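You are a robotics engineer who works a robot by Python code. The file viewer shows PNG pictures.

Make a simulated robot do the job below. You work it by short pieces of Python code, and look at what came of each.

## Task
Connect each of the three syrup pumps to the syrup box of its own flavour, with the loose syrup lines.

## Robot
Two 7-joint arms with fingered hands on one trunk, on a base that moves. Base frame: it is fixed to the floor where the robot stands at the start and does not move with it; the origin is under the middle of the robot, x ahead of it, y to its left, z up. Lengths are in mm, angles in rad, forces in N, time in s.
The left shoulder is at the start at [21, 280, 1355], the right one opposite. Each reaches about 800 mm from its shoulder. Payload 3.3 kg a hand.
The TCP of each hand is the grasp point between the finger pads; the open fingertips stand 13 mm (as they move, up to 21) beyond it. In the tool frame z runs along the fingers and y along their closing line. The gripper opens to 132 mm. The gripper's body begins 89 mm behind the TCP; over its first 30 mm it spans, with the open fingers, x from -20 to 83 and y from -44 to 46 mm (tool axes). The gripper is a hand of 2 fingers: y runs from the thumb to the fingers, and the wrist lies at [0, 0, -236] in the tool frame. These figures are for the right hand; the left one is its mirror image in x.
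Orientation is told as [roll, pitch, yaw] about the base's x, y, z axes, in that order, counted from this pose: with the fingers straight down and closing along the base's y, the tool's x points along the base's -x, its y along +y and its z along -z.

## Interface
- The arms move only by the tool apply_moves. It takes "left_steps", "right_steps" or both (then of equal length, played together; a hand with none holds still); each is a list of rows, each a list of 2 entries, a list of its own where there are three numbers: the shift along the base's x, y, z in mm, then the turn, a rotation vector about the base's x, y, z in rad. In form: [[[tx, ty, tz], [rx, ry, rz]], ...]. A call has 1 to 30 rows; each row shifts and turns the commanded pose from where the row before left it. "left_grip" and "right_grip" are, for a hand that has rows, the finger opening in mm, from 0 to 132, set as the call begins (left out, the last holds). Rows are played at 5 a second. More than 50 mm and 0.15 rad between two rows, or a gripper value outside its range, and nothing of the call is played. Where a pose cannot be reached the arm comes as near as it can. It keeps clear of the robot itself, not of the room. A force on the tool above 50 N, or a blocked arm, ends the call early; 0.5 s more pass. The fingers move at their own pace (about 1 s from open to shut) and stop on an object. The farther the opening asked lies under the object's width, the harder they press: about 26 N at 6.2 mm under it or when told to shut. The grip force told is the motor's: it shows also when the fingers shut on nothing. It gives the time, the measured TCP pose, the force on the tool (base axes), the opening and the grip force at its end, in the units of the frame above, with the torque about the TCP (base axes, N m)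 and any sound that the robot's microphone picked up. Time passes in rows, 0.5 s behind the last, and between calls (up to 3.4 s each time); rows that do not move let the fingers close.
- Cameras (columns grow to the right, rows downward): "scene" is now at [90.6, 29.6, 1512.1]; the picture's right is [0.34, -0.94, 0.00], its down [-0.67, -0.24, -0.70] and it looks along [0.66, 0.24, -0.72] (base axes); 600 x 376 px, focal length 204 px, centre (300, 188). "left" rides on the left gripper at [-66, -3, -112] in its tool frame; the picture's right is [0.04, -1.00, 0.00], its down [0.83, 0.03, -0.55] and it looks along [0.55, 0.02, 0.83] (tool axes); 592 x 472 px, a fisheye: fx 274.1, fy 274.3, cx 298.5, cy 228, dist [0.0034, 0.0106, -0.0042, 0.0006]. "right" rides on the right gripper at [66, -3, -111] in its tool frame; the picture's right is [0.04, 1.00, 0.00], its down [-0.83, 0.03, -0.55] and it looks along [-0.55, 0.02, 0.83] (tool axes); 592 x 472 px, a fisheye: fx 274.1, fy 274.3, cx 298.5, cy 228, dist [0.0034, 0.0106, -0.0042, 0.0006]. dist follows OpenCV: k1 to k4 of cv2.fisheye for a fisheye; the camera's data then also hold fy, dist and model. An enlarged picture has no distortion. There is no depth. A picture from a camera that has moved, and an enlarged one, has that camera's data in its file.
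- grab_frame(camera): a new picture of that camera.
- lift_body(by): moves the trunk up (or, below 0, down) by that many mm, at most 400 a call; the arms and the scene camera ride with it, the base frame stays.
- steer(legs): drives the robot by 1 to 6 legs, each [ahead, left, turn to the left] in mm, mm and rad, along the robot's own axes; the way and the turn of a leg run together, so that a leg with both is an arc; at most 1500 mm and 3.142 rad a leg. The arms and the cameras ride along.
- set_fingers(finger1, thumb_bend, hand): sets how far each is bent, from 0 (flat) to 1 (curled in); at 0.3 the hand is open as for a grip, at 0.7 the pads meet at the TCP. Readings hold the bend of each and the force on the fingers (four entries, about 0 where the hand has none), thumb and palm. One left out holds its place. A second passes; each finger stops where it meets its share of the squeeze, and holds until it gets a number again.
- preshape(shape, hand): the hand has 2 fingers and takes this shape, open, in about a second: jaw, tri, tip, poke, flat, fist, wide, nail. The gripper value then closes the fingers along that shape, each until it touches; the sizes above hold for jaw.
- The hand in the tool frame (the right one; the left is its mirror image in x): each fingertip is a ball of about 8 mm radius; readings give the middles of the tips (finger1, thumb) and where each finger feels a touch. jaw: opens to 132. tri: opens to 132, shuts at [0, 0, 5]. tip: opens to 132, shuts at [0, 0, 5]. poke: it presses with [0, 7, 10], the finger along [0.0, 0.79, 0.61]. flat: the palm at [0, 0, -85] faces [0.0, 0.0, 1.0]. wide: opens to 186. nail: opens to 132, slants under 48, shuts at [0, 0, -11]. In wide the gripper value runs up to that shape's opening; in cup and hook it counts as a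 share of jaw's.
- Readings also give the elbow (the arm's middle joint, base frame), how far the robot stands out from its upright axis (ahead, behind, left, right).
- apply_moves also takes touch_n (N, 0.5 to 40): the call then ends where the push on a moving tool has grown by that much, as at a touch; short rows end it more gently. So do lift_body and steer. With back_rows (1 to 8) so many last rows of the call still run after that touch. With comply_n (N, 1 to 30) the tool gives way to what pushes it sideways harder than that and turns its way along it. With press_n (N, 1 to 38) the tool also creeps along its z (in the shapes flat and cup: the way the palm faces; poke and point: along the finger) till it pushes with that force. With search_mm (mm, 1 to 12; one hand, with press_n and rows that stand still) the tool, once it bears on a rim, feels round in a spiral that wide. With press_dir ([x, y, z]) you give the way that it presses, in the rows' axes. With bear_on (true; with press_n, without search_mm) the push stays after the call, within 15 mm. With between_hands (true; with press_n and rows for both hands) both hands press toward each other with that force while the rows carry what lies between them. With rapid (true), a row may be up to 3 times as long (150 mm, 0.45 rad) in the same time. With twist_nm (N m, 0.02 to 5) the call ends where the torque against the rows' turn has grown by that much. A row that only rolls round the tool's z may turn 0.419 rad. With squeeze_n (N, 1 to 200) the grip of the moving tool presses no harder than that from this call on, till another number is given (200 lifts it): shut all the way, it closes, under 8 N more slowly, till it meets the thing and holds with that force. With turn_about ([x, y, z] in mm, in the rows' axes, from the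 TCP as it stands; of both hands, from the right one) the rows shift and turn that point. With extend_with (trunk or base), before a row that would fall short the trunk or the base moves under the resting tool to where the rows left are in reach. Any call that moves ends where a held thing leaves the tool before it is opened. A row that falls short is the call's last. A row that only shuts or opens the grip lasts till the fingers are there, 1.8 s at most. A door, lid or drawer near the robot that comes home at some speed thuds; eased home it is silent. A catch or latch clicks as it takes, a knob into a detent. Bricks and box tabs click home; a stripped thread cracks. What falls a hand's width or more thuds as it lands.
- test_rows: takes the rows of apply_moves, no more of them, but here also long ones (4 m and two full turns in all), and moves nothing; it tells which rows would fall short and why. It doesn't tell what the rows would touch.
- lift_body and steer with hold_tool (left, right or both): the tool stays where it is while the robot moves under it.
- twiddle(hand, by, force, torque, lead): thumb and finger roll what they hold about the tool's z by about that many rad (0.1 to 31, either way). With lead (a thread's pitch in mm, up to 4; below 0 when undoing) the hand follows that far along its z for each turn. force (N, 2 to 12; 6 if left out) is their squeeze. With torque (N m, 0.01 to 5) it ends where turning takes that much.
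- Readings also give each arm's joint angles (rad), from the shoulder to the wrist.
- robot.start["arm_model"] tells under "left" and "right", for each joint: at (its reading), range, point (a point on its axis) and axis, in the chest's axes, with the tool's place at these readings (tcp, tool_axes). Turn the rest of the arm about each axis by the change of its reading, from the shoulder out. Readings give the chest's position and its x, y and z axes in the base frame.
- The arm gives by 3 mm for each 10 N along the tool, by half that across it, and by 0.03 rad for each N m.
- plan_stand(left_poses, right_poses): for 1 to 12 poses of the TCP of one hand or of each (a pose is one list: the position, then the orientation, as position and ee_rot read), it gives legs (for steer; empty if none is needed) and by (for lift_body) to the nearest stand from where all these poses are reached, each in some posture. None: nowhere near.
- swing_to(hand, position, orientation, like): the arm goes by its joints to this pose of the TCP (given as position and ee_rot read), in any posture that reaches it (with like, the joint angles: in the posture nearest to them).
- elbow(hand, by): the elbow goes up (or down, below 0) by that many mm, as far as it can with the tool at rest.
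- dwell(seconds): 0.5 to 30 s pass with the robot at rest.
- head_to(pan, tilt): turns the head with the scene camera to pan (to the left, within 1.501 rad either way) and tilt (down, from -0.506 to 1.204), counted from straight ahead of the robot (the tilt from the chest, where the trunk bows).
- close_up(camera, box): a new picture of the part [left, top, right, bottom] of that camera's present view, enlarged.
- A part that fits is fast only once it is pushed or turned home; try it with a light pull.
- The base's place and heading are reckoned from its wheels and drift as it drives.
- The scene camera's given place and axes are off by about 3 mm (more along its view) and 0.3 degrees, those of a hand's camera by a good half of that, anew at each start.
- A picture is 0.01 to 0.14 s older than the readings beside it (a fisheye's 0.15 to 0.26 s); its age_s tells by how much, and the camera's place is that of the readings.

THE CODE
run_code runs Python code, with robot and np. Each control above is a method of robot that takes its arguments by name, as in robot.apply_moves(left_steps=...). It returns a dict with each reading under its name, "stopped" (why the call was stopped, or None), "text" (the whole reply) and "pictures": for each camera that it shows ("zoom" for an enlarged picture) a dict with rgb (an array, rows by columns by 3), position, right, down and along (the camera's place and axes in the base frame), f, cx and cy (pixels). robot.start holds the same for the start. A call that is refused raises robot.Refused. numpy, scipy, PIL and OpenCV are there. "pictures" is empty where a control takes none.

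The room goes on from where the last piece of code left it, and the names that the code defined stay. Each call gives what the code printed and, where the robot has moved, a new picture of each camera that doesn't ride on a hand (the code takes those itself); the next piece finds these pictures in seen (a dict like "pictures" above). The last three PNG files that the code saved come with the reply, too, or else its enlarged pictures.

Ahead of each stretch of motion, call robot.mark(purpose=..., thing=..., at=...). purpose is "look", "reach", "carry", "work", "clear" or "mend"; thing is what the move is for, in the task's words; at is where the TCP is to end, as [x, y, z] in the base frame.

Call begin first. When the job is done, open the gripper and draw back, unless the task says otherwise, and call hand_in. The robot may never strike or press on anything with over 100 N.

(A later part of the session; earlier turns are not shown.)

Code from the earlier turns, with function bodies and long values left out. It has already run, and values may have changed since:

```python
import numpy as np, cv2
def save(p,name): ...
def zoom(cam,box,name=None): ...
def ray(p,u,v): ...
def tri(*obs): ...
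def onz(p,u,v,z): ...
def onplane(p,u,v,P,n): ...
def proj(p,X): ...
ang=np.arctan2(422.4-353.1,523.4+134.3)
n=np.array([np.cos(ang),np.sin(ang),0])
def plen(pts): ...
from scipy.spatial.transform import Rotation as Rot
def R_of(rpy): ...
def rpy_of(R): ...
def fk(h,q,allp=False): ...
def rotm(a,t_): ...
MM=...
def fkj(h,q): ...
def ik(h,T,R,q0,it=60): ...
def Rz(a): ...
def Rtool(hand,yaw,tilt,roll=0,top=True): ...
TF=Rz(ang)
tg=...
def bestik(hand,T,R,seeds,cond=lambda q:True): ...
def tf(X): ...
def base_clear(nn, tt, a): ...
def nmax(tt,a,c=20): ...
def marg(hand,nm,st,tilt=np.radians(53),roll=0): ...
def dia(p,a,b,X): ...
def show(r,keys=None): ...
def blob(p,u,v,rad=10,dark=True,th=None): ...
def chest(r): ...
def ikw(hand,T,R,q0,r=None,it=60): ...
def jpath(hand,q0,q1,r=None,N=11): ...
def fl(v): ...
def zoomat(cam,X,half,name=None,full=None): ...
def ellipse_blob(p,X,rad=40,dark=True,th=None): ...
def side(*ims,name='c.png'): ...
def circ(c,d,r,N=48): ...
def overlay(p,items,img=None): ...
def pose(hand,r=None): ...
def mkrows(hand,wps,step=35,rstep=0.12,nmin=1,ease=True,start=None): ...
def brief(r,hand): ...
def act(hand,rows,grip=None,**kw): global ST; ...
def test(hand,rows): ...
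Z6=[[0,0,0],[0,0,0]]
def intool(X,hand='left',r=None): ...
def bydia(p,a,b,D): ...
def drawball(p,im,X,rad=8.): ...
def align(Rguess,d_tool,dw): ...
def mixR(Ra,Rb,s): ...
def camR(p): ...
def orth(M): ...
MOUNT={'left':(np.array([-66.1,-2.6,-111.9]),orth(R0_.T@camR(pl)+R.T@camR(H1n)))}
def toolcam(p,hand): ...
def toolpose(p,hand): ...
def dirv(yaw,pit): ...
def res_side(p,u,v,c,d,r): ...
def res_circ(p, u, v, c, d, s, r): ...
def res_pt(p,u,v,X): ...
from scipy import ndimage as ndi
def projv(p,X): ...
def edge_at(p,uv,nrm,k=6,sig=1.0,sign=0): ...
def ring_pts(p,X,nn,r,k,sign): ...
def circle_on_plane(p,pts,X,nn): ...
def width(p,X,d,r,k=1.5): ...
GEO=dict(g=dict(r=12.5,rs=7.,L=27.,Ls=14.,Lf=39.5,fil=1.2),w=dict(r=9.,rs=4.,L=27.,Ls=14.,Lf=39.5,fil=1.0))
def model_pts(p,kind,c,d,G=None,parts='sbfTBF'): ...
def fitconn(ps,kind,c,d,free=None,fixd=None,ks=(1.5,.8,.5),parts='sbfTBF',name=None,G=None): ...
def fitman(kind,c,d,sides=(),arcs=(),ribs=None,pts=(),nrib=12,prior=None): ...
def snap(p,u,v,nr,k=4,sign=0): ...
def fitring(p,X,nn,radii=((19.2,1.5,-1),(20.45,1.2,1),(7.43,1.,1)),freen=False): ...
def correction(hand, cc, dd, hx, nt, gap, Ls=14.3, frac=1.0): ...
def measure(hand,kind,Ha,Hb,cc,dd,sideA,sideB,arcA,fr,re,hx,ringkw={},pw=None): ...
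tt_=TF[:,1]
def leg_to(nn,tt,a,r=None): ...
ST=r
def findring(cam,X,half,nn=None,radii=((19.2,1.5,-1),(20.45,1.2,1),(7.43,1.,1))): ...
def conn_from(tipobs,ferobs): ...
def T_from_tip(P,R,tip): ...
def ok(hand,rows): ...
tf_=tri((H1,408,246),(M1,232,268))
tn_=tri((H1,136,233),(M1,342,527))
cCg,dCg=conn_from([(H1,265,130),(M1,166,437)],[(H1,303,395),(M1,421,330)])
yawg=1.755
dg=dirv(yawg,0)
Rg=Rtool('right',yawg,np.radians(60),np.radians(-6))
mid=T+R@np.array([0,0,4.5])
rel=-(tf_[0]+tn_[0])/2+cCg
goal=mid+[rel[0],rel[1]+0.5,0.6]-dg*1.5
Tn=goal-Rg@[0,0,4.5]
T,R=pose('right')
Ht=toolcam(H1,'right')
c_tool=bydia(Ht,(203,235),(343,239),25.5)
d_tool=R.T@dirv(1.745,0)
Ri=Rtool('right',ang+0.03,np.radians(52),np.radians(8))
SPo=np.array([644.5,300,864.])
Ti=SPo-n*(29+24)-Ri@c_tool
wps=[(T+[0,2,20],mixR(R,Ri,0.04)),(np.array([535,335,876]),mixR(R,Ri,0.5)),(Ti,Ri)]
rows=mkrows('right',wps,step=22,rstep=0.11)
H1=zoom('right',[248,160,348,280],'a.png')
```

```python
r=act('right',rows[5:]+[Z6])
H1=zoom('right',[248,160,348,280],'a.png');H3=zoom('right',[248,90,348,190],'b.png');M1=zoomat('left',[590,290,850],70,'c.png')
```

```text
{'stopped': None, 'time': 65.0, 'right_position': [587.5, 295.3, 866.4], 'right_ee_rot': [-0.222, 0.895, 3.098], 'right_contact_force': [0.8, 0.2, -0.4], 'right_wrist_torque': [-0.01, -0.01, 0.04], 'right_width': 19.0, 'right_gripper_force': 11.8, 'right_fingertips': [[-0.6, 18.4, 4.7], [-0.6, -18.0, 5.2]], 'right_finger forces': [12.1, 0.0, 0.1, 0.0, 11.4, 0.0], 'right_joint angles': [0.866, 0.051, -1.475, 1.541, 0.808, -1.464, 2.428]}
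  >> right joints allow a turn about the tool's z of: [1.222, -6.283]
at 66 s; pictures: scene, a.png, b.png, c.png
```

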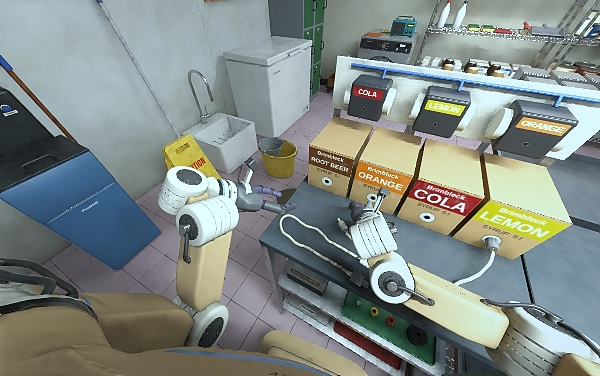

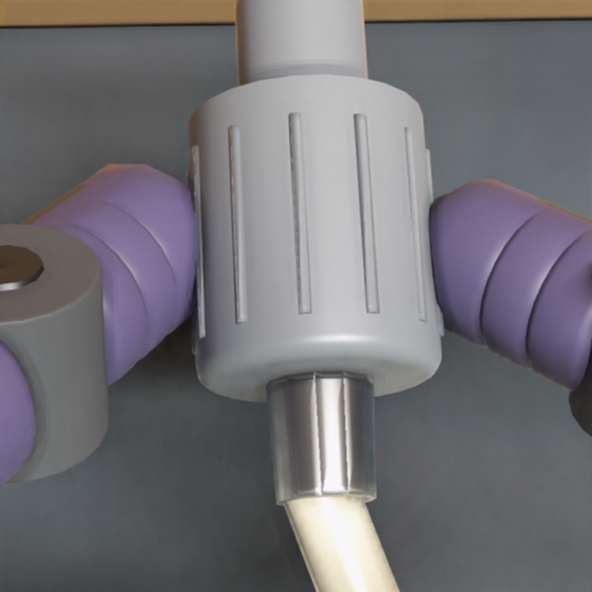

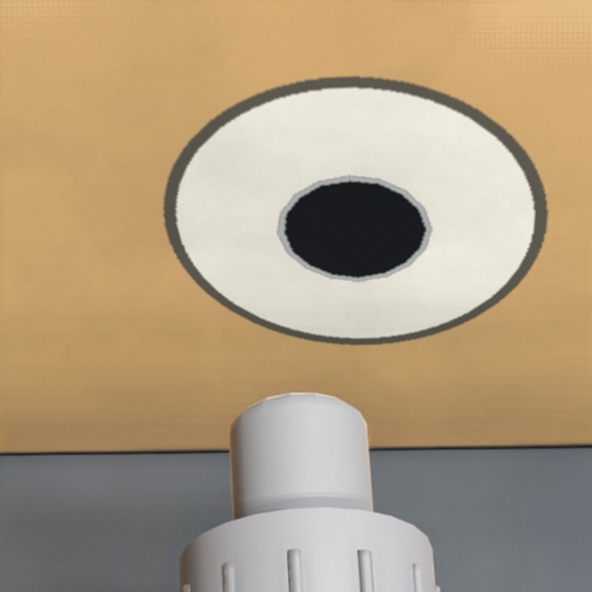

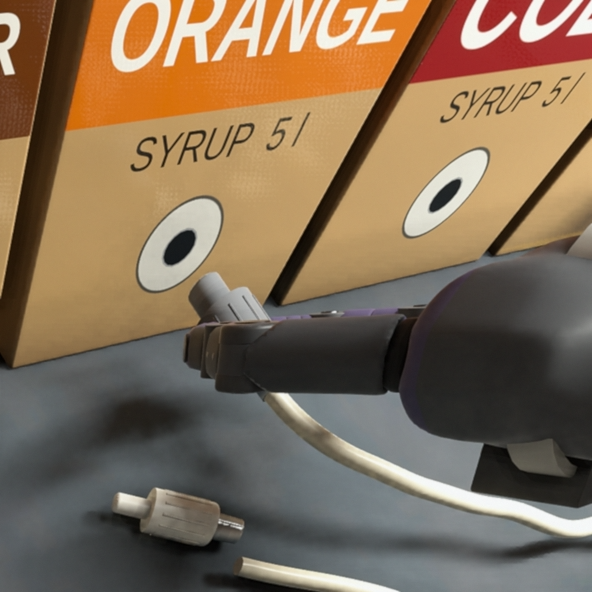

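```python
G1=robot.grab_frame(camera='left')['pictures']['left'];save(G1,'a.png')
M1=zoom('left',[300,60,480,240],'b.png')
M3=zoom('scene',[270,180,450,320],'c.png')
```

```text
at 69 s; pictures: a.png, b.png, c.png
```

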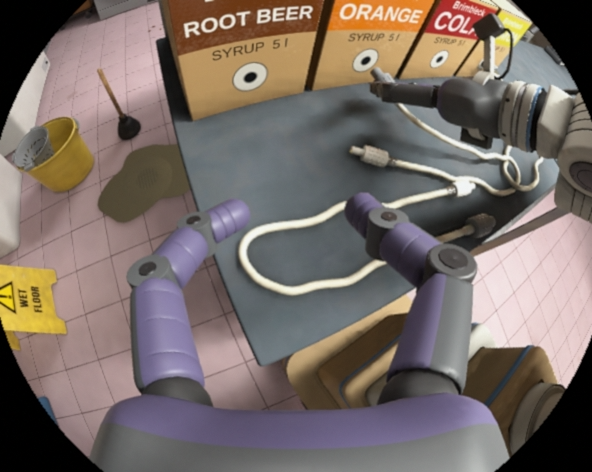

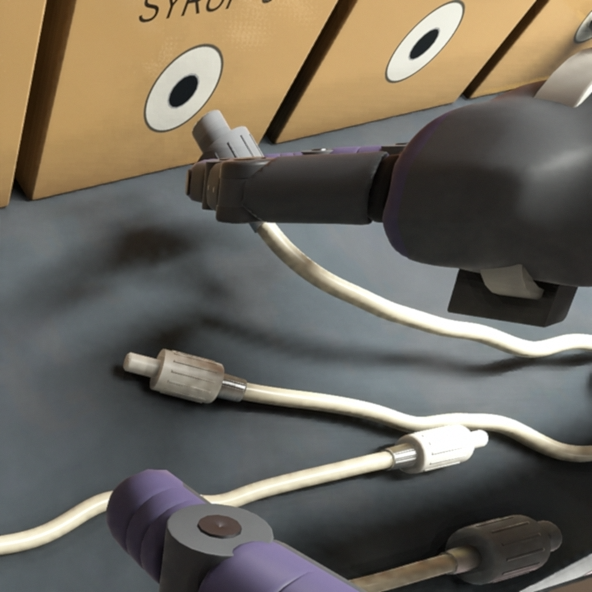

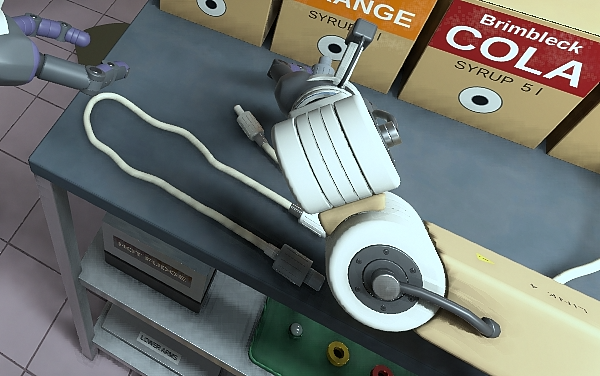

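```python
H1=zoom('right',[248,160,348,280],'a.png');H3=zoom('right',[248,90,348,190],'b.png')
```

```text
at 69 s; pictures: a.png, b.png
```

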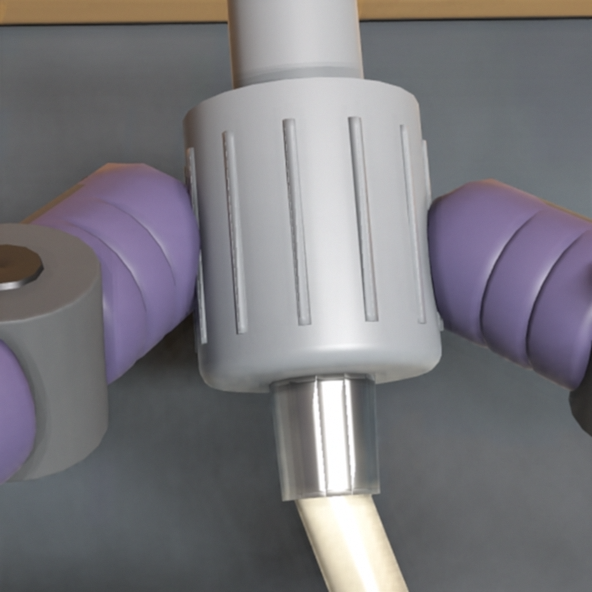

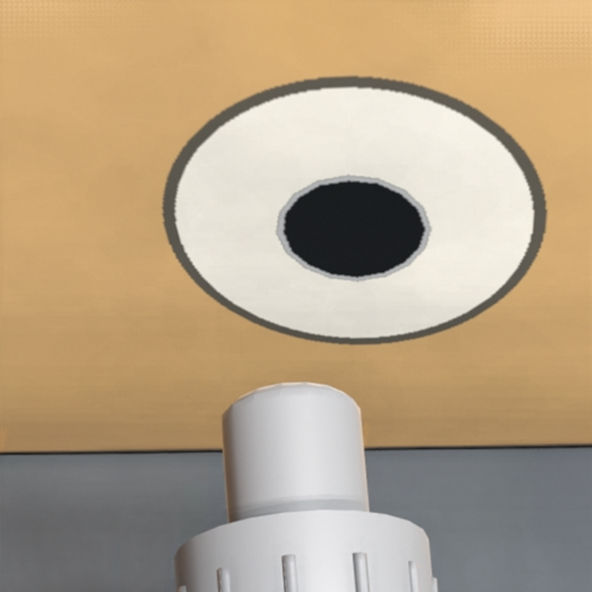

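```python
T,R=pose('right')
def measure(hand,kind,Ha,Hb,cc,dd,sideA,sideB,arcA,fr,re,hx,ringkw={},nrib=12):
    At,Bt=toolcam(Ha,hand),toolcam(Hb,hand)
    sides=[(At,*snap(Ha,u,v,[1,0],3),r_) for u,v,r_ in sideA]+[(Bt,*snap(Hb,u,v,[1,0],3),r_) for u,v,r_ in sideB]
    arcs=[(At,*snap(Ha,u,v,[0,1],3),0,GEO[kind]['r']) for u,v in arcA]
    cc,dd,ex,rs_=fitman(kind,cc,dd,sides,arcs,(At,fr,re) if fr else None,nrib=nrib)
    print('conn',cc,dd,ex,'maxres',abs(rs_).max())
    Tq,Rq=toolpose(Ha,hand);R=orth(Rq+pose(hand)[1]);nt=R.T@n
    dw=TF.T@R@dd;print('yaw err deg',np.degrees(np.arctan2(dw[1],dw[0])).round(1),'pitch deg',np.degrees(np.arcsin(dw[2])).round(1))
    hx,hn,e_=fitring(Bt,hx,nt,**ringkw);print('hole tool',hx,'world',pose(hand)[0]+R@hx,round(e_,3))
    print('tip->hole (n,t,z)',TF.T@R@(hx-cc-dd*GEO[kind]['Ls']))
    return cc,dd,hx,nt
X0=onplane(toolcam(H3,'right'),354,228,R.T@(SPo-T),R.T@n)
cc,dd,hx,nt=measure('right','g',H1,H3,c_tool+14*d_tool,R.T@n,[(231,60,7),(228,10,7),(362,60,7),(358,10,7),(184,130,12.5),(199,362,12.5),(420,115,12.5),(441,345,12.5)],[(226,480,7),(223,435,7),(363,430,7),(367,480,7)],
 [(205,101),(240,87),(300,77),(360,79),(400,87)],[(-2,189,148),(-1,228,131),(0,289,119),(1,355,117),(2,404,125)],[(-2,203,343),(-1,242,333),(0,305,325),(1,372,321),(2,422,323)],X0)
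```

```text
conn [10.24  0.03 15.66] [ 0.75 -0.11  0.65] [ -0.09  -4.14 -24.4 ] maxres 0.24
yaw err deg 6.2 pitch deg 11.8
hole tool [34.71  4.59 45.54] world [644.85 298.4  865.04] 0.039
tip->hole (n,t,z) [24.12 -5.19 -2.85]
at 69 s; pictures: none, as the robot has not moved
```

```python
print(ST['right_bend'])
def gray8(p): return cv2.createCLAHE(3.0,(4,4)).apply(cv2.cvtColor(p['rgb'],cv2.COLOR_RGB2GRAY))
class Tr:
    def __init__(s,hand,kind,Ha,fr,re,cc,dd,boxA=[248,160,348,280],nrib=12):
        s.hand,s.kind,s.Ha,s.fr,s.re,s.cc,s.dd,s.boxA,s.nrib=hand,kind,Ha,fr,re,cc,dd,boxA,nrib
    def step(s,boxB,hole_world,ringkw={},name=None,fit_hole=True):
        hand,kind=s.hand,s.kind;G=GEO[kind]
        Ha=zoom(hand,s.boxA);Hb=zoom(hand,boxB)
        P0=np.array([[u,v] for k,u,v in s.fr+s.re],np.float32)
        P1,st,er=cv2.calcOpticalFlowPyrLK(gray8(s.Ha),gray8(Ha),P0.reshape(-1,1,2),None,winSize=(25,25),maxLevel=2)
        P1=P1.reshape(-1,2);L_=[(k,float(p[0]),float(p[1])) for (k,_,_),p in zip(s.fr+s.re,P1)];fr,re=L_[:len(s.fr)],L_[len(s.fr):]
        At,Bt=toolcam(Ha,hand),toolcam(Hb,hand)
        # first move the model by the ribs' flow, then snap the edges
        cc,dd=s.cc,s.dd
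        for k in(1.6,.6,.4):
            sides=[];arcs=[]
            for p,pt,parts in((Ha,At,'bB'),(Hb,Bt,'s')):
                X,Nn,lab=model_pts(pt,kind,cc,dd,None,parts);U=projv(pt,X);V=projv(pt,X+Nn*.5)-U;V/=np.linalg.norm(V,axis=1)[:,None]
                sc=pt['f']/((cc-pt['position'])@pt['along'])
                for i in range(len(U)):
                    if not(8<U[i,0]<584 and 8<U[i,1]<584): continue
                    e,m=edge_at(p,U[i],V[i],k*sc)
                    if m<3: continue
                    if lab[i]=='B': arcs.append((pt,*e,0,G['r']))
                    else: sides.append((pt,*e,G['r'] if lab[i]=='b' else G['rs']))
            cc,dd,ex,rs_=fitman(kind,cc,dd,sides,arcs,(At,fr,re),nrib=s.nrib)
        s.Ha,s.fr,s.re,s.cc,s.dd=Ha,fr,re,cc,dd
        Tq,Rq=toolpose(Ha,hand);T,R=pose(hand);R=orth(Rq+R);nt=R.T@n;dw=TF.T@R@dd
        hx=R.T@(hole_world-T);e_=0
        if fit_hole:
            u,v=projv(Bt,hx)[0];g=ndi.gaussian_filter(Hb['rgb'].astype(float).mean(2),10);yy,xx=np.mgrid[:592,:592];g[np.hypot(xx-u,yy-v)>60]=999
            v,u=np.unravel_index(g.argmin(),g.shape);hx=onplane(Bt,u,v,hx,nt)
            hx,hn,e_=fitring(Bt,hx,nt,**ringkw)
        s.hx,s.nt=hx,nt;s.off=TF.T@R@(hx-cc-dd*G['Ls']);s.yaw,s.pitch=np.degrees(np.arctan2(dw[1],dw[0])),np.degrees(np.arcsin(dw[2]))
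        print('conn',cc,dd,ex,'res',np.median(abs(rs_)),abs(rs_).max(),'yaw %.1f pitch %.1f'%(s.yaw,s.pitch),'hole',T+R@hx,round(e_,3),'tip->hole',s.off)
        if name:
            ia=overlay(At,[(G['r'],cc,dd)]);ib=overlay(Bt,[(G['rs'],cc+dd*(G['Ls']-1),dd),(G['rs']+1.3,hx,nt)])
            for k,u,v in L_: cv2.circle(ia,(int(round(u)),int(round(v))),2,(0,255,0),-1)
            side(ia,ib,name=name)
tr=Tr('right','g',H1,[(-1,228,131),(0,289,119),(1,355,117),(2,404,125)],[(-1,242,333),(0,305,325),(1,372,321),(2,422,323)],cc,dd)
SPo=pose('right')[0]+pose('right')[1]@hx
tr.step([248,90,348,190],SPo)
r=robot.set_fingers(finger1=0.72,thumb_bend=0.72,hand='right');ST=r;brief(r,'right');print(r['right_bend'])
tr.step([248,90,348,190],SPo,name='a.png')
```

```text
[0.64, 0.64]
conn [10.43  0.04 14.83] [ 0.74 -0.1   0.66] [ -0.09  -4.12 -24.3 ] res 0.035 0.27 yaw 6.2 pitch 11.0 hole [644.84 298.4  865.04] 0.041 tip->hole [24.62 -5.07 -3.29]
{'stopped': None, 'time': 70.3, 'right_position': [587.5, 295.2, 866.5], 'right_ee_rot': [-0.222, 0.893, 3.1], 'right_contact_force': [0.4, -0.6, 0.2], 'right_wrist_torque': [-0.04, 0.0, 0.03], 'right_width': 20.9, 'right_gripper_force': 11.6, 'right_fingertips': [[0.3, 20.9, 8.5], [-0.4, -15.8, 8.1]], 'right_finger forces': [11.3, 0.0, 0.1, 0.0, 11.5, 0.0], 'right_joint angles': [0.866, 0.051, -1.473, 1.543, 0.806, -1.464, 2.426]}
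[0.61, 0.69]
conn [10.29  1.98 18.58] [ 0.73 -0.14  0.67] [ -0.02  -4.29 -24.32] res 0.04 3.79 yaw 8.6 pitch 10.6 hole [644.82 298.32 865.15] 0.049 tip->hole [21.75 -4.19 -0.51]
at 70 s; pictures: scene, a.png
```

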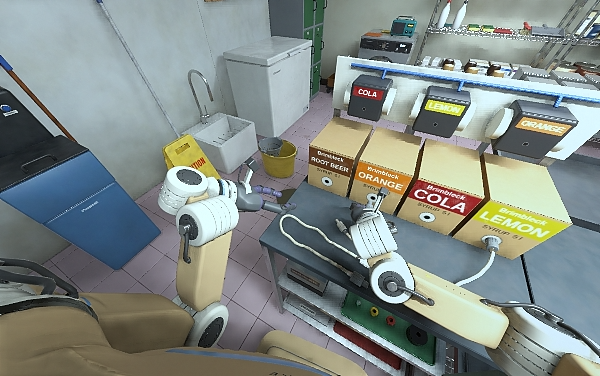

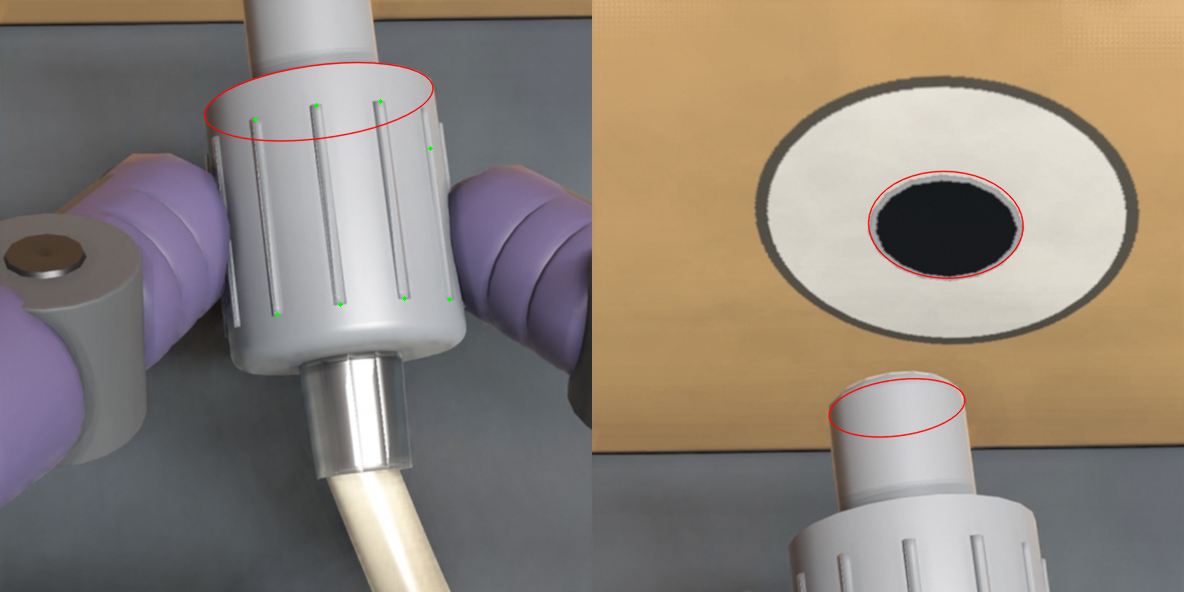

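```python
tr.fr=tr.fr[:3]
def advance_correct(tr,gap,frac=1.0,dz=0.0,**kw):
    Tn,Rn=correction(tr.hand,tr.cc,tr.dd,tr.hx,tr.nt,gap,GEO[tr.kind]['Ls'],frac);Tn=Tn+[0,0,dz]
    print('shift',TF.T@(Tn-pose(tr.hand)[0]),'tilt',np.degrees(np.arccos(-Rn[2,2])).round(1))
    return mkrows(tr.hand,[(Tn,Rn)],**kw)
tr.step([248,90,348,190],SPo)
rows=advance_correct(tr,6,1.0,dz=-0.8,step=7,rstep=.07)
assert ok('right',rows)
r=act('right',rows)
tr.step([248,110,348,210],SPo,name='a.png')
if abs(tr.pitch)<7 and abs(tr.yaw)<6 and np.hypot(*tr.off[1:])<4 and tr.off[0]>2:
    Tstart=pose('right')[0].copy();g0=tr.off[0]
    robot.mark(purpose='work',thing='grey connector, into the orange box spout',at=fl(Tstart+n*(g0+15)))
    d1=TF@[g0-2,tr.off[1],tr.off[2]-0.4]
    up=np.clip(np.radians(tr.pitch)*30,-3,3)/4
    rows=[[fl(d1/2),[0,0,0]]]*2+[[fl(n*2),[0,0,0]]]*2+[[fl(n*1.5+[0,0,up]),[0,0,0]]]*4
    r=act('right',rows,touch_n=6)
    print('moved',TF.T@(pose('right')[0]-Tstart),'F',TF.T@np.array(r['right_contact_force']))
    H3=zoom('right',[248,120,348,280],'b.png')
```

```text
conn [10.22  1.96 19.48] [ 0.74 -0.13  0.66] [ -0.04  -4.18 -24.31] res 0.04 0.32 yaw 7.8 pitch 11.2 hole [644.78 298.36 865.16] 0.048 tip->hole [21.05 -4.07 -0.04]
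shift [16.17  0.78  6.17] tilt 41.1
6 rows: every row is in reach
right fingertips at the last pose, as now bent (base frame): [[609.0, 279.0, 863.0], [610.0, 313.0, 869.0]]
{'stopped': None, 'time': 79.2, 'right_position': [602.7, 297.5, 873.8], 'right_ee_rot': [-0.17, 0.7, 3.004], 'right_contact_force': [0.0, 0.3, -0.3], 'right_wrist_torque': [0.02, -0.02, 0.09], 'right_width': 20.9, 'right_gripper_force': 11.9, 'right_fingertips': [[-0.7, 20.1, 8.8], [-0.4, -15.8, 8.1]], 'right_finger forces': [11.5, 0.0, 0.0, 0.0, 11.4, 0.0], 'right_joint angles': [0.836, -0.112, -1.155, 1.356, 0.691, -1.576, 2.335]}
  >> right joints allow a turn about the tool's z of: [0.873, -6.283]
conn [11.12  1.7  18.84] [ 0.78 -0.14  0.61] [ -0.05  -4.17 -24.16] res 0.03 0.26 yaw 0.1 pitch 3.6 hole [644.29 297.96 866.96] 0.078 tip->hole [ 6.03 -0.41 -0.52]
{'stopped': "stopped in row 8 (right hand): the force on the tool changed by as much as was asked; the commanded pose now lies on the row's line, as far along as the tool got", 'time': 81.8, 'right_position': [615.8, 298.9, 872.4], 'right_ee_rot': [-0.17, 0.7, 3.002], 'right_contact_force': [0.1, -0.7, -1.9], 'right_wrist_torque': [0.01, 0.0, 0.05], 'right_width': 20.9, 'right_gripper_force': 11.2, 'right_fingertips': [[-0.7, 20.1, 8.8], [-0.4, -15.8, 8.1]], 'right_finger forces': [11.6, 0.1, 0.0, 0.0, 10.9, 0.0], 'right_joint angles': [0.831, -0.133, -1.098, 1.306, 0.665, -1.534, 2.309]}
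  >> right joints allow a turn about the tool's z of: [0.524, -6.283]
  >> stopped in row 8 (right hand): the force on the tool changed by as much as was asked; the commanded pose now lies on the row's line, as far along as the tool got
moved [13.17  0.02 -1.4 ] F [ 0.03 -0.71 -1.9 ]
at 82 s; pictures: scene, a.png, b.png
```

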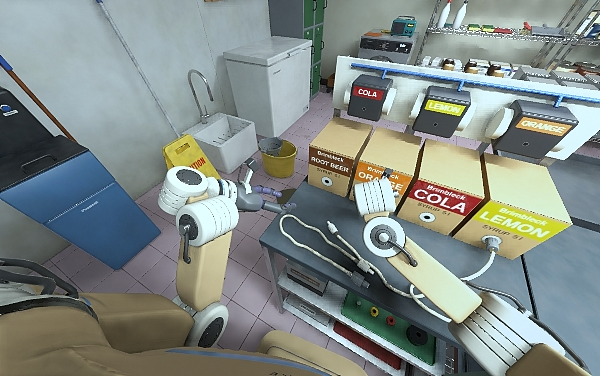

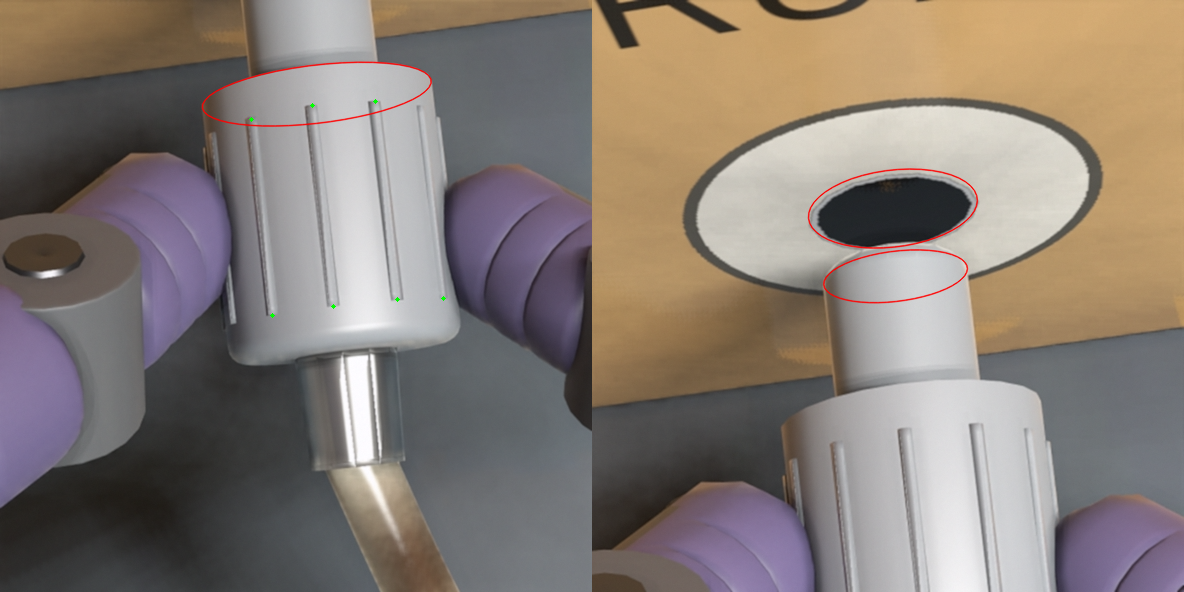

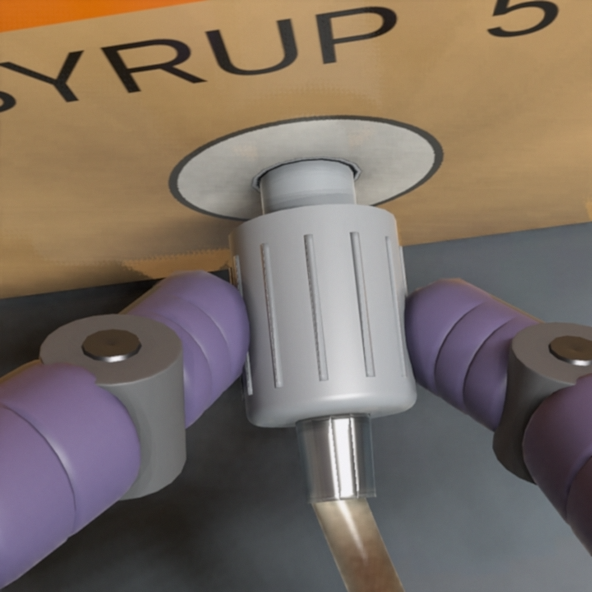

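```python
print(ST['time'],pose('right')[0])
rows=[[fl(n*1.5+[0,0,-.1]),[0,0,0]]]*10
r=act('right',rows,touch_n=17)
print('moved',TF.T@(pose('right')[0]-Tstart),'F',TF.T@np.array(r['right_contact_force']))
H3=zoom('right',[248,120,348,280],'b.png')
M1=zoomat('left',[630,298,880],55,'c.png')
```

```text
81.8 [615.8 298.9 872.4]
{'stopped': None, 'time': 84.1, 'right_position': [625.9, 301.6, 872.1], 'right_ee_rot': [-0.164, 0.695, 3.006], 'right_contact_force': [-13.6, -3.0, 0.9], 'right_wrist_torque': [-0.04, 0.06, -0.04], 'right_width': 20.5, 'right_gripper_force': 13.7, 'right_fingertips': [[0.4, 21.1, 9.1], [-0.3, -14.1, 6.9]], 'right_finger forces': [14.0, 0.0, 0.0, 0.1, 12.1, 0.1], 'right_joint angles': [0.831, -0.166, -1.031, 1.236, 0.627, -1.489, 2.286]}
  >> right joints allow a turn about the tool's z of: [0.175, -6.283]
  >> heard: snap
moved [23.5   1.65 -1.7 ] F [-13.84  -1.56   0.9 ]
at 85 s; pictures: scene, b.png, c.png
```

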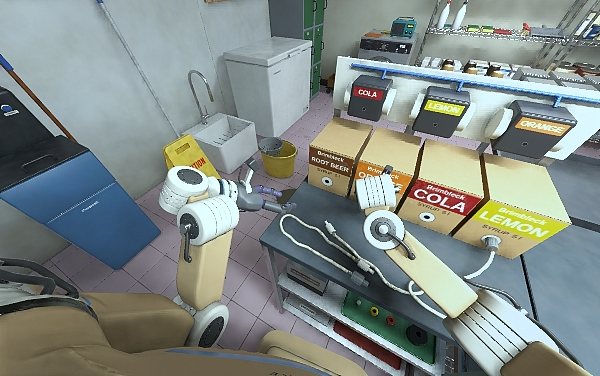

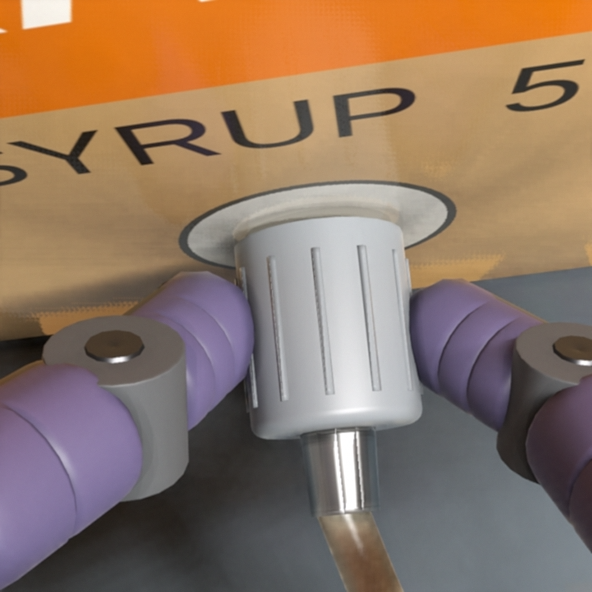

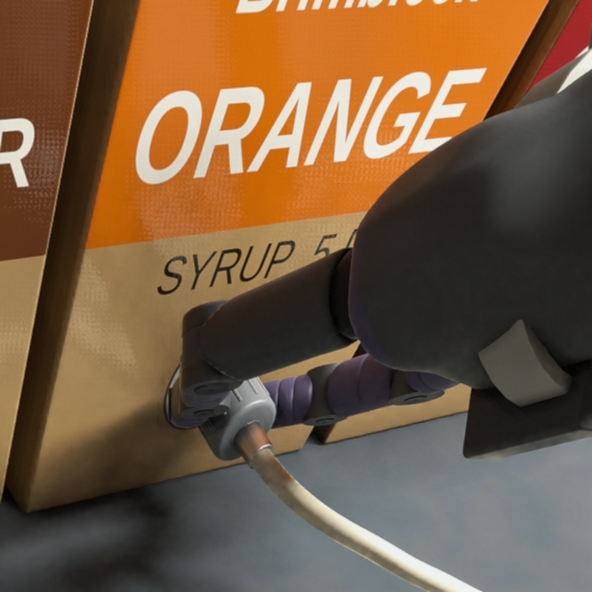

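```python
r=act('right',[[fl(-n*3.3-tt_*.25),[0,0,0]]]*3+[Z6]*2)
print('moved',TF.T@(pose('right')[0]-Tstart),'F',TF.T@np.array(r['right_contact_force']))
H3=zoom('right',[248,120,348,280],'b.png')
T,R=pose('right')
Tb=T-n*38+[0,0,42]
qb=ikw('right',Tb,R,ST['right_joint angles'],it=8);print(qb)
qpark=[0.183,1.018,-0.131,2.063,-0.695,0.318,2.583]
jpath('right',qb[0],qpark)
```

```text
{'stopped': None, 'time': 85.8, 'right_position': [624.6, 299.8, 871.7], 'right_ee_rot': [-0.174, 0.704, 3.001], 'right_contact_force': [8.8, 1.8, 0.5], 'right_wrist_torque': [0.02, -0.05, 0.08], 'right_width': 20.7, 'right_gripper_force': 11.3, 'right_fingertips': [[0.4, 19.9, 9.8], [0.1, -16.2, 7.8]], 'right_finger forces': [11.1, 0.1, 0.0, 0.0, 11.4, 0.0], 'right_joint angles': [0.829, -0.141, -1.072, 1.283, 0.656, -1.506, 2.295]}
  >> right joints allow a turn about the tool's z of: [0.524, -6.283]
moved [22.02 -0.01 -2.1 ] F [8.94 0.87 0.5 ]
(array([ 0.94, -0.09, -1.24,  1.47,  0.77, -1.74,  2.34]), np.float64(1.576219894579076e-13), np.float64(0.26223289998877486), array([ 385.94,   37.68, 1012.7 ]))
0.0 [587. 296. 914.] z [ 0.66  0.08 -0.75] wrist [ 432.  276. 1091.] elbow [ 386.   38. 1013.]
0.1 [632. 275. 916.] z [ 0.73  0.15 -0.67] wrist [ 459.  241. 1074.] elbow [386.   3. 995.]
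0.2 [669. 251. 923.] z [ 0.79  0.22 -0.57] wrist [ 482.  201. 1057.] elbow [382. -33. 981.]
0.3 [697. 226. 934.] z [ 0.84  0.29 -0.46] wrist [ 498.  157. 1042.] elbow [375. -69. 970.]
0.4 [712. 201. 949.] z [ 0.86  0.38 -0.34] wrist [ 509.  111. 1030.] elbow [ 365. -107.  964.]
0.5 [713. 179. 966.] z [ 0.84  0.48 -0.24] wrist [ 514.   65. 1022.] elbow [ 353. -143.  962.]
0.6 [701. 160. 983.] z [ 0.79  0.59 -0.15] wrist [ 513.   20. 1019.] elbow [ 339. -179.  966.]
0.7 [674. 145. 997.] z [ 0.7   0.71 -0.1 ] wrist [ 508.  -22. 1020.] elbow [ 325. -213.  975.]
0.8 [ 635.  132. 1007.] z [ 0.57  0.82 -0.09] wrist [ 500.  -61. 1027.] elbow [ 311. -244.  990.]
0.9 [ 584.  120. 1011.] z [ 0.4   0.91 -0.11] wrist [ 489.  -95. 1038.] elbow [ 298. -272. 1009.]
1.0 [ 525.  104. 1011.] z [ 0.21  0.96 -0.18] wrist [ 476. -123. 1053.] elbow [ 286. -297. 1033.]
at 86 s; pictures: scene, b.png
```

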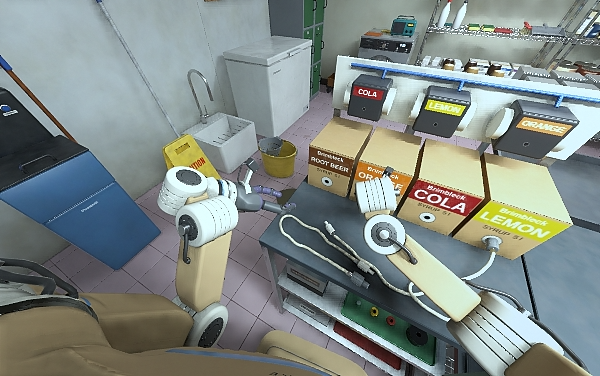

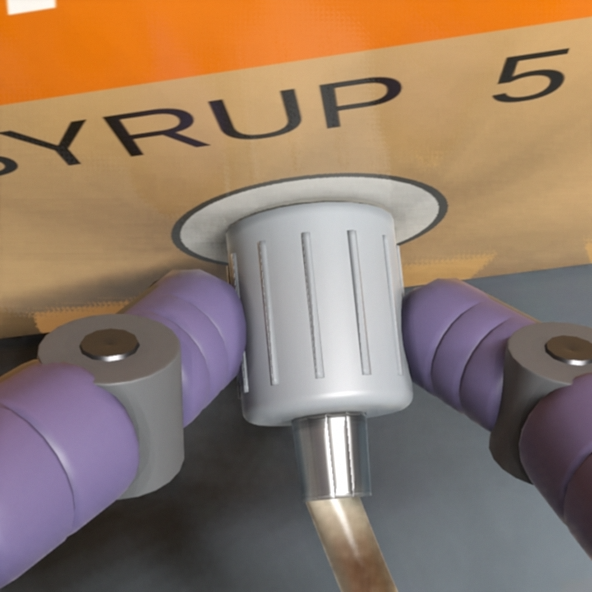

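```python
def simrows(hand,rows,every=2,q=None,start=None):
    C,A=chest(ST);q=np.array(ST[hand+'_joint angles'] if q is None else q,float);T,R=start or pose(hand);m=MM[hand]
    for i,(dt,dr) in enumerate(rows):
        T=T+dt;R=Rot.from_rotvec(dr).as_matrix()@R
        for k in range(8):
            Tq,Rq,P,J=fkj(hand,q);e=np.r_[A.T@(T-C)-Tq,300*Rot.from_matrix(A.T@R@Rq.T).as_rotvec()]
            q=np.clip(q+J.T@np.linalg.solve(J@J.T+25*np.eye(6),e),m['rg'][:,0],m['rg'][:,1])
        if i%every==0 or i==len(rows)-1: print(i,T.round(),q,'err %.1f'%np.linalg.norm(e),'wr',(A@P[5]+C).round(),'el',(A@P[3]+C).round())
    return q
T,R=pose('right')
Tpk=np.array([500,110,1010.]);Rpk=R_of([0.006,1.395,-1.776])
wps=[(T-n*14+[0,0,16],Rtool('right',ang+0.08,np.radians(46),np.radians(7))),(T-n*45+[0,0,50]-tt_*18,Rtool('right',ang+0.5,np.radians(57),np.radians(4))),(np.array([530,195,985]),mixR(Rtool('right',ang+0.5,np.radians(57),np.radians(4)),Rpk,.7)),(Tpk,Rpk)]
rows=mkrows('right',wps,step=32,rstep=.11)
simrows('right',rows);ok('right',rows)
```

```text
0 [622. 300. 875.] [ 0.81 -0.13 -1.06  1.31  0.64 -1.48  2.27] err 0.0 wr [ 464.  274. 1049.] el [363.  42. 990.]
2 [610. 298. 889.] [ 0.75 -0.02 -1.08  1.53  0.6  -1.44  2.17] err 0.0 wr [ 446.  245. 1051.] el [362.   9. 974.]
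4 [597. 291. 904.] [ 0.63  0.07 -0.99  1.74  0.49 -1.35  2.04] err 0.0 wr [ 432.  205. 1050.] el [346. -24. 951.]
6 [583. 278. 920.] [ 0.41  0.06 -0.7   1.93  0.18 -1.24  1.87] err 0.0 wr [ 424.  161. 1050.] el [298. -38. 920.]
8 [567. 259. 941.] [ 0.18 -0.35  0.03  2.05 -0.79 -1.19  1.84] err 0.0 wr [ 423.  106. 1051.] el [217.  42. 917.]
10 [548. 229. 965.] [ 0.32 -0.07  0.16  2.13 -1.47 -0.84  2.54] err 3.5 wr [ 428.   46. 1053.] el [277. -27. 913.]
12 [529. 193. 986.] [ 0.31  0.18  0.21  2.17 -1.47 -0.43  2.6 ] err 0.3 wr [ 438.  -15. 1052.] el [ 291. -102.  916.]
14 [ 510.  141. 1003.] [ 0.25  0.37  0.34  2.16 -1.47 -0.05  2.55] err 0.2 wr [ 446.  -81. 1052.] el [ 285. -162.  927.]
16 [ 500.  110. 1010.] [ 0.21  0.47  0.41  2.12 -1.47  0.14  2.49] err 0.1 wr [ 451. -117. 1051.] el [ 279. -191.  937.]
17 rows: every row is in reach
right fingertips at the last pose, as now bent (base frame): [[518.0, 113.0, 1009.0], [482.0, 120.0, 1009.0]]
at 86 s; pictures: scene
```

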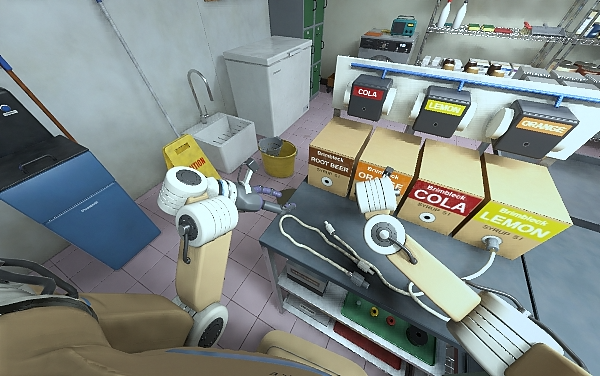

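```python
Tpk=np.array([505,80,1015.])
wps[-1]=(Tpk,Rpk)
rows=mkrows('right',wps,step=32,rstep=.11)
robot.mark(purpose='clear',thing='grey connector in the orange box',at=fl(Tpk))
if ok('right',rows):
    r=act('right',[[fl(n*2),[0,0,0]]]*2+[Z6]*2+rows,grip=46,squeeze_n=200)
print(r['right_elbow'])
G1=robot.grab_frame(camera='left')['pictures']['left'];save(G1,'a.png')
G2=robot.grab_frame(camera='right')['pictures']['right'];save(G2,'b.png')
M3=zoom('scene',[260,170,580,376],'c.png')
```

```text
18 rows: every row is in reach
right fingertips at the last pose, as now bent (base frame): [[522.0, 84.0, 1013.0], [487.0, 90.0, 1013.0]]
{'stopped': None, 'time': 91.6, 'right_position': [506.0, 79.9, 1014.2], 'right_ee_rot': [0.017, 1.393, -1.763], 'right_contact_force': [-0.1, -0.4, -0.5], 'right_wrist_torque': [0.01, 0.01, -0.05], 'right_width': 45.2, 'right_gripper_force': 0.1, 'right_fingertips': [[0.2, 31.4, 6.3], [-0.2, -30.3, 4.5]], 'right_finger forces': [0.0, 0.0, 0.0, 0.0, 0.0, 0.0], 'right_joint angles': [0.106, 0.712, 0.344, 2.098, -1.227, 0.297, 2.505]}
  >> right joints allow a turn about the tool's z of: [0.524, -5.585]
[260.7, -248.3, 969.7]
at 92 s; pictures: scene, a.png, b.png, c.png
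```

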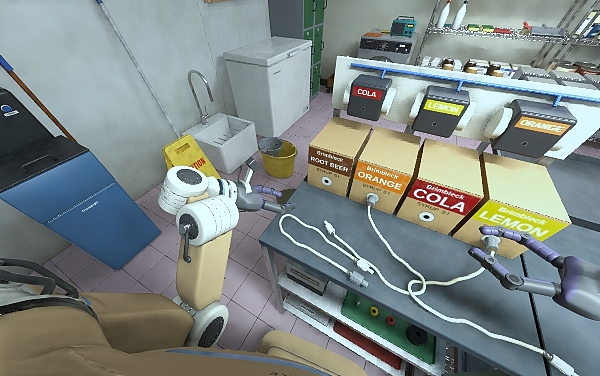

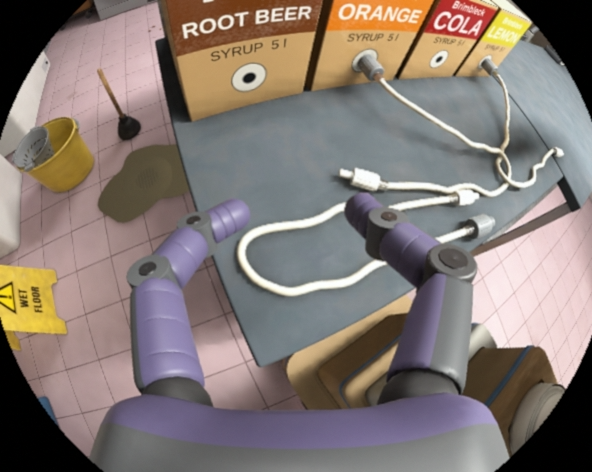

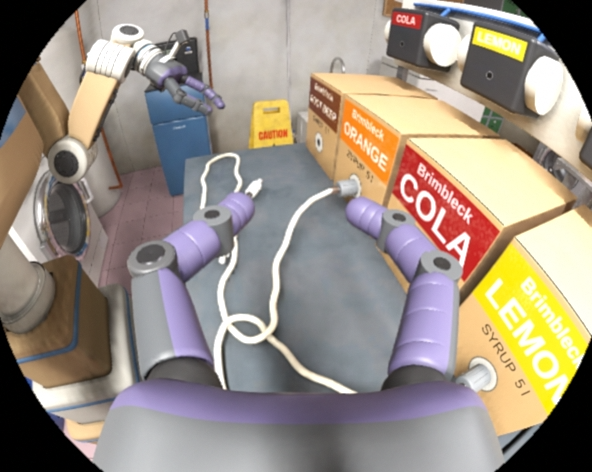

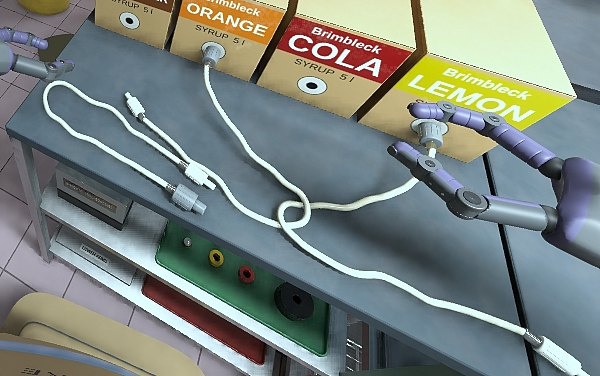

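```python
N1=zoom('scene',[315,210,435,305],'a.png')
N2=zoom('scene',[500,320,600,376],'b.png')
N3=zoom('left',[420,130,580,250],'c.png')
for nm,pts in dict(Cw=[(128,94),(135,106),(143,120)],Aw=[(213,186),(197,174),(182,163)],Ag=[(203,209),(185,198),(168,187)],Bw=[(580,376),(557,356),(527,334)],hook=[(281,212),(307,218),(300,205),(283,226)],corner=[(450,376)]).items():
    print(nm,[tf(onz(M3,u,v,827)).round() for u,v in pts])
```

```text
Cw [array([543., 329., 827.]), array([527., 309., 827.]), array([509., 288., 827.])]
Aw [array([458., 165., 827.]), array([464., 189., 827.]), array([470., 213., 827.])]
Ag [array([422., 169., 827.]), array([424., 194., 827.]), array([428., 219., 827.])]
Bw [array([ 443., -210.,  827.]), array([ 452., -195.,  827.]), array([ 460., -172.,  827.])]
hook [array([466.,  78., 827.]), array([475.,  48., 827.]), array([488.,  58., 827.]), array([450.,  74., 827.])]
corner [array([380., -95., 827.])]
at 92 s; pictures: a.png, b.png, c.png
```

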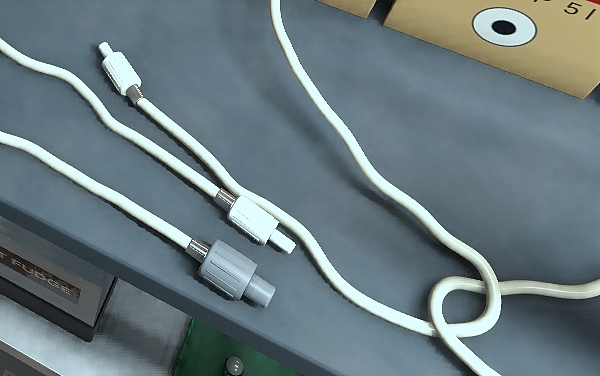

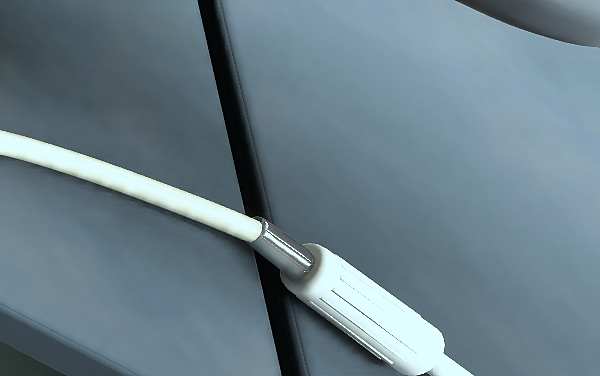

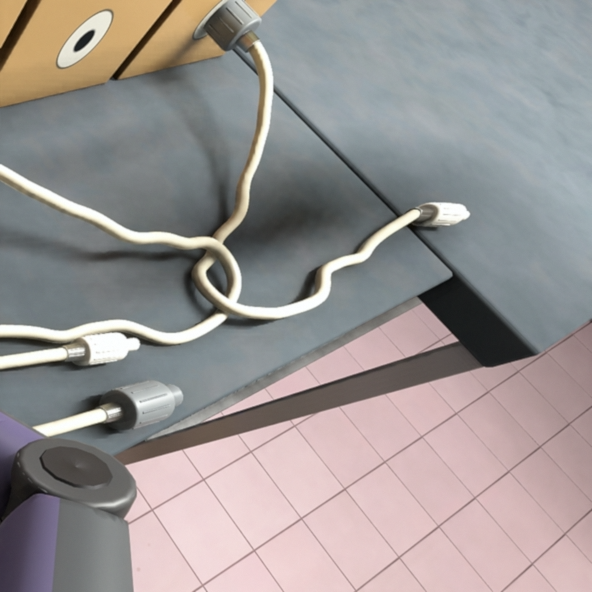

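```python
tg['Bw']=([452,-195,830],np.arctan2(-38,-17));tg['Ag']=([424,194,833],np.arctan2(-50,-6));tg['Cw']=([527,309,830],0.88)
for st in [(66,40,-.4),(62,60,-.45),(66,20,-.4),(74,70,-.3)]:
    s4=(st[0]+10,st[1],st[2],1184)
    print(st,round(base_clear(*st)),{k:round(marg('left',k,s4,np.radians(60 if k[0] in 'ABC' else 45)),2) for k in ['Ag','sc','Bw','pl','pc','Cw','po']})
S1n=(66,40,-.4)
def carried(T,R,st):
    # pose wanted after the drive to st -> pose to take now
    x,y,h=ST['robot x, y, heading'];G=TF@[st[0],st[1],0];Q=Rz(h-(st[2]+ang))
    return np.array([x,y,0])+Q@(np.array(T)-G),Q@R
yawA=tg['Ag'][1]+ang
RA=Rtool('left',yawA,np.radians(60),np.radians(8));TA=TF@[428,240,925]
Tn,Rn=carried(TA,RA,S1n);print(tf(Tn))
for seed in ([1,1,-1.2,1.8,-1,.3,2.2],):
    qA=ikw('left',Tn,Rn,seed);print(qA)
    C,A=chest(ST)
    for s in np.linspace(0,1,11):
        Tq,Rq,P,_=fkj('left',np.array(ST['left_joint angles'])*(1-s)+qA[0]*s);print('%.1f'%s,tf(A@Tq+C).round(),'wr',tf(A@P[5]+C).round(),'el',tf(A@P[3]+C).round())
leg,cl=leg_to(*S1n);print(leg)
for c in cl:print(c)
```

```text
(66, 40, -0.4) 22 {'Ag': np.float64(0.55), 'sc': np.float64(0.44), 'Bw': np.float64(0.55), 'pl': np.float64(0.19), 'pc': np.float64(0.16), 'Cw': np.float64(-0.08), 'po': np.float64(0.36)}
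(62, 60, -0.45) 22 {'Ag': np.float64(0.5), 'sc': np.float64(0.42), 'Bw': np.float64(0.55), 'pl': np.float64(0.17), 'pc': np.float64(0.14), 'Cw': np.float64(-0.25), 'po': np.float64(0.38)}
(66, 20, -0.4) 22 {'Ag': np.float64(0.58), 'sc': np.float64(0.45), 'Bw': np.float64(0.61), 'pl': np.float64(0.18), 'pc': np.float64(0.17), 'Cw': np.float64(0.0), 'po': np.float64(0.37)}
(74, 70, -0.3) 25 {'Ag': np.float64(0.58), 'sc': np.float64(0.49), 'Bw': np.float64(0.22), 'pl': np.float64(0.28), 'pc': np.float64(0.22), 'Cw': np.float64(-0.41), 'po': np.float64(0.07)}
[299.75 541.73 925.  ]
(array([ 0.57,  1.86, -1.32,  2.15, -0.09,  0.67,  2.23]), np.float64(2.1770808227426913e-13), np.float64(0.3647398101980057), array([ -63.49,  741.04, 1237.44]))
0.0 [475. 429. 948.] wr [ 310.  526. 1086.] el [173. 439. 908.]
0.1 [509. 501. 959.] wr [ 323.  524. 1103.] el [174. 494. 908.]
0.2 [ 539.  552. 1001.] wr [ 333.  518. 1111.] el [171. 548. 919.]
0.3 [ 562.  570. 1053.] wr [ 339.  514. 1108.] el [166. 599. 939.]
0.4 [ 575.  555. 1093.] wr [ 342.  517. 1097.] el [156. 646. 968.]
0.5 [ 575.  520. 1104.] wr [ 340.  528. 1079.] el [ 142.  686. 1004.]
0.6 [ 557.  487. 1081.] wr [ 331.  551. 1059.] el [ 123.  718. 1046.]
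0.7 [ 520.  470. 1033.] wr [ 314.  586. 1042.] el [ 101.  741. 1093.]
0.8 [462. 479. 979.] wr [ 287.  629. 1031.] el [  74.  753. 1141.]
0.9 [386. 507. 939.] wr [ 249.  676. 1031.] el [  45.  754. 1190.]
1.0 [300. 542. 925.] wr [ 200.  721. 1042.] el [  15.  744. 1237.]
[-11.43127933966777, -146.60049285633437, -0.5490201716548573]
(24, [array([477., 430., 945.]), array([ 512.,   26., 1014.])])
(34, [array([494., 385., 945.]), array([ 501.,  -20., 1014.])])
(46, [array([508., 339., 945.]), array([ 486.,  -66., 1014.])])
(40, [array([518., 292., 945.]), array([ 469., -110., 1014.])])
(32, [array([525., 244., 945.]), array([ 449., -154., 1014.])])
(27, [array([529., 196., 945.]), array([ 426., -196., 1014.])])
(23, [array([530., 148., 945.]), array([ 400., -236., 1014.])])
(21, [array([527., 100., 945.]), array([ 371., -274., 1014.])])
(22, [array([521.,  52., 945.]), array([ 340., -310., 1014.])])
at 92 s; pictures: none, as the robot has not moved
```

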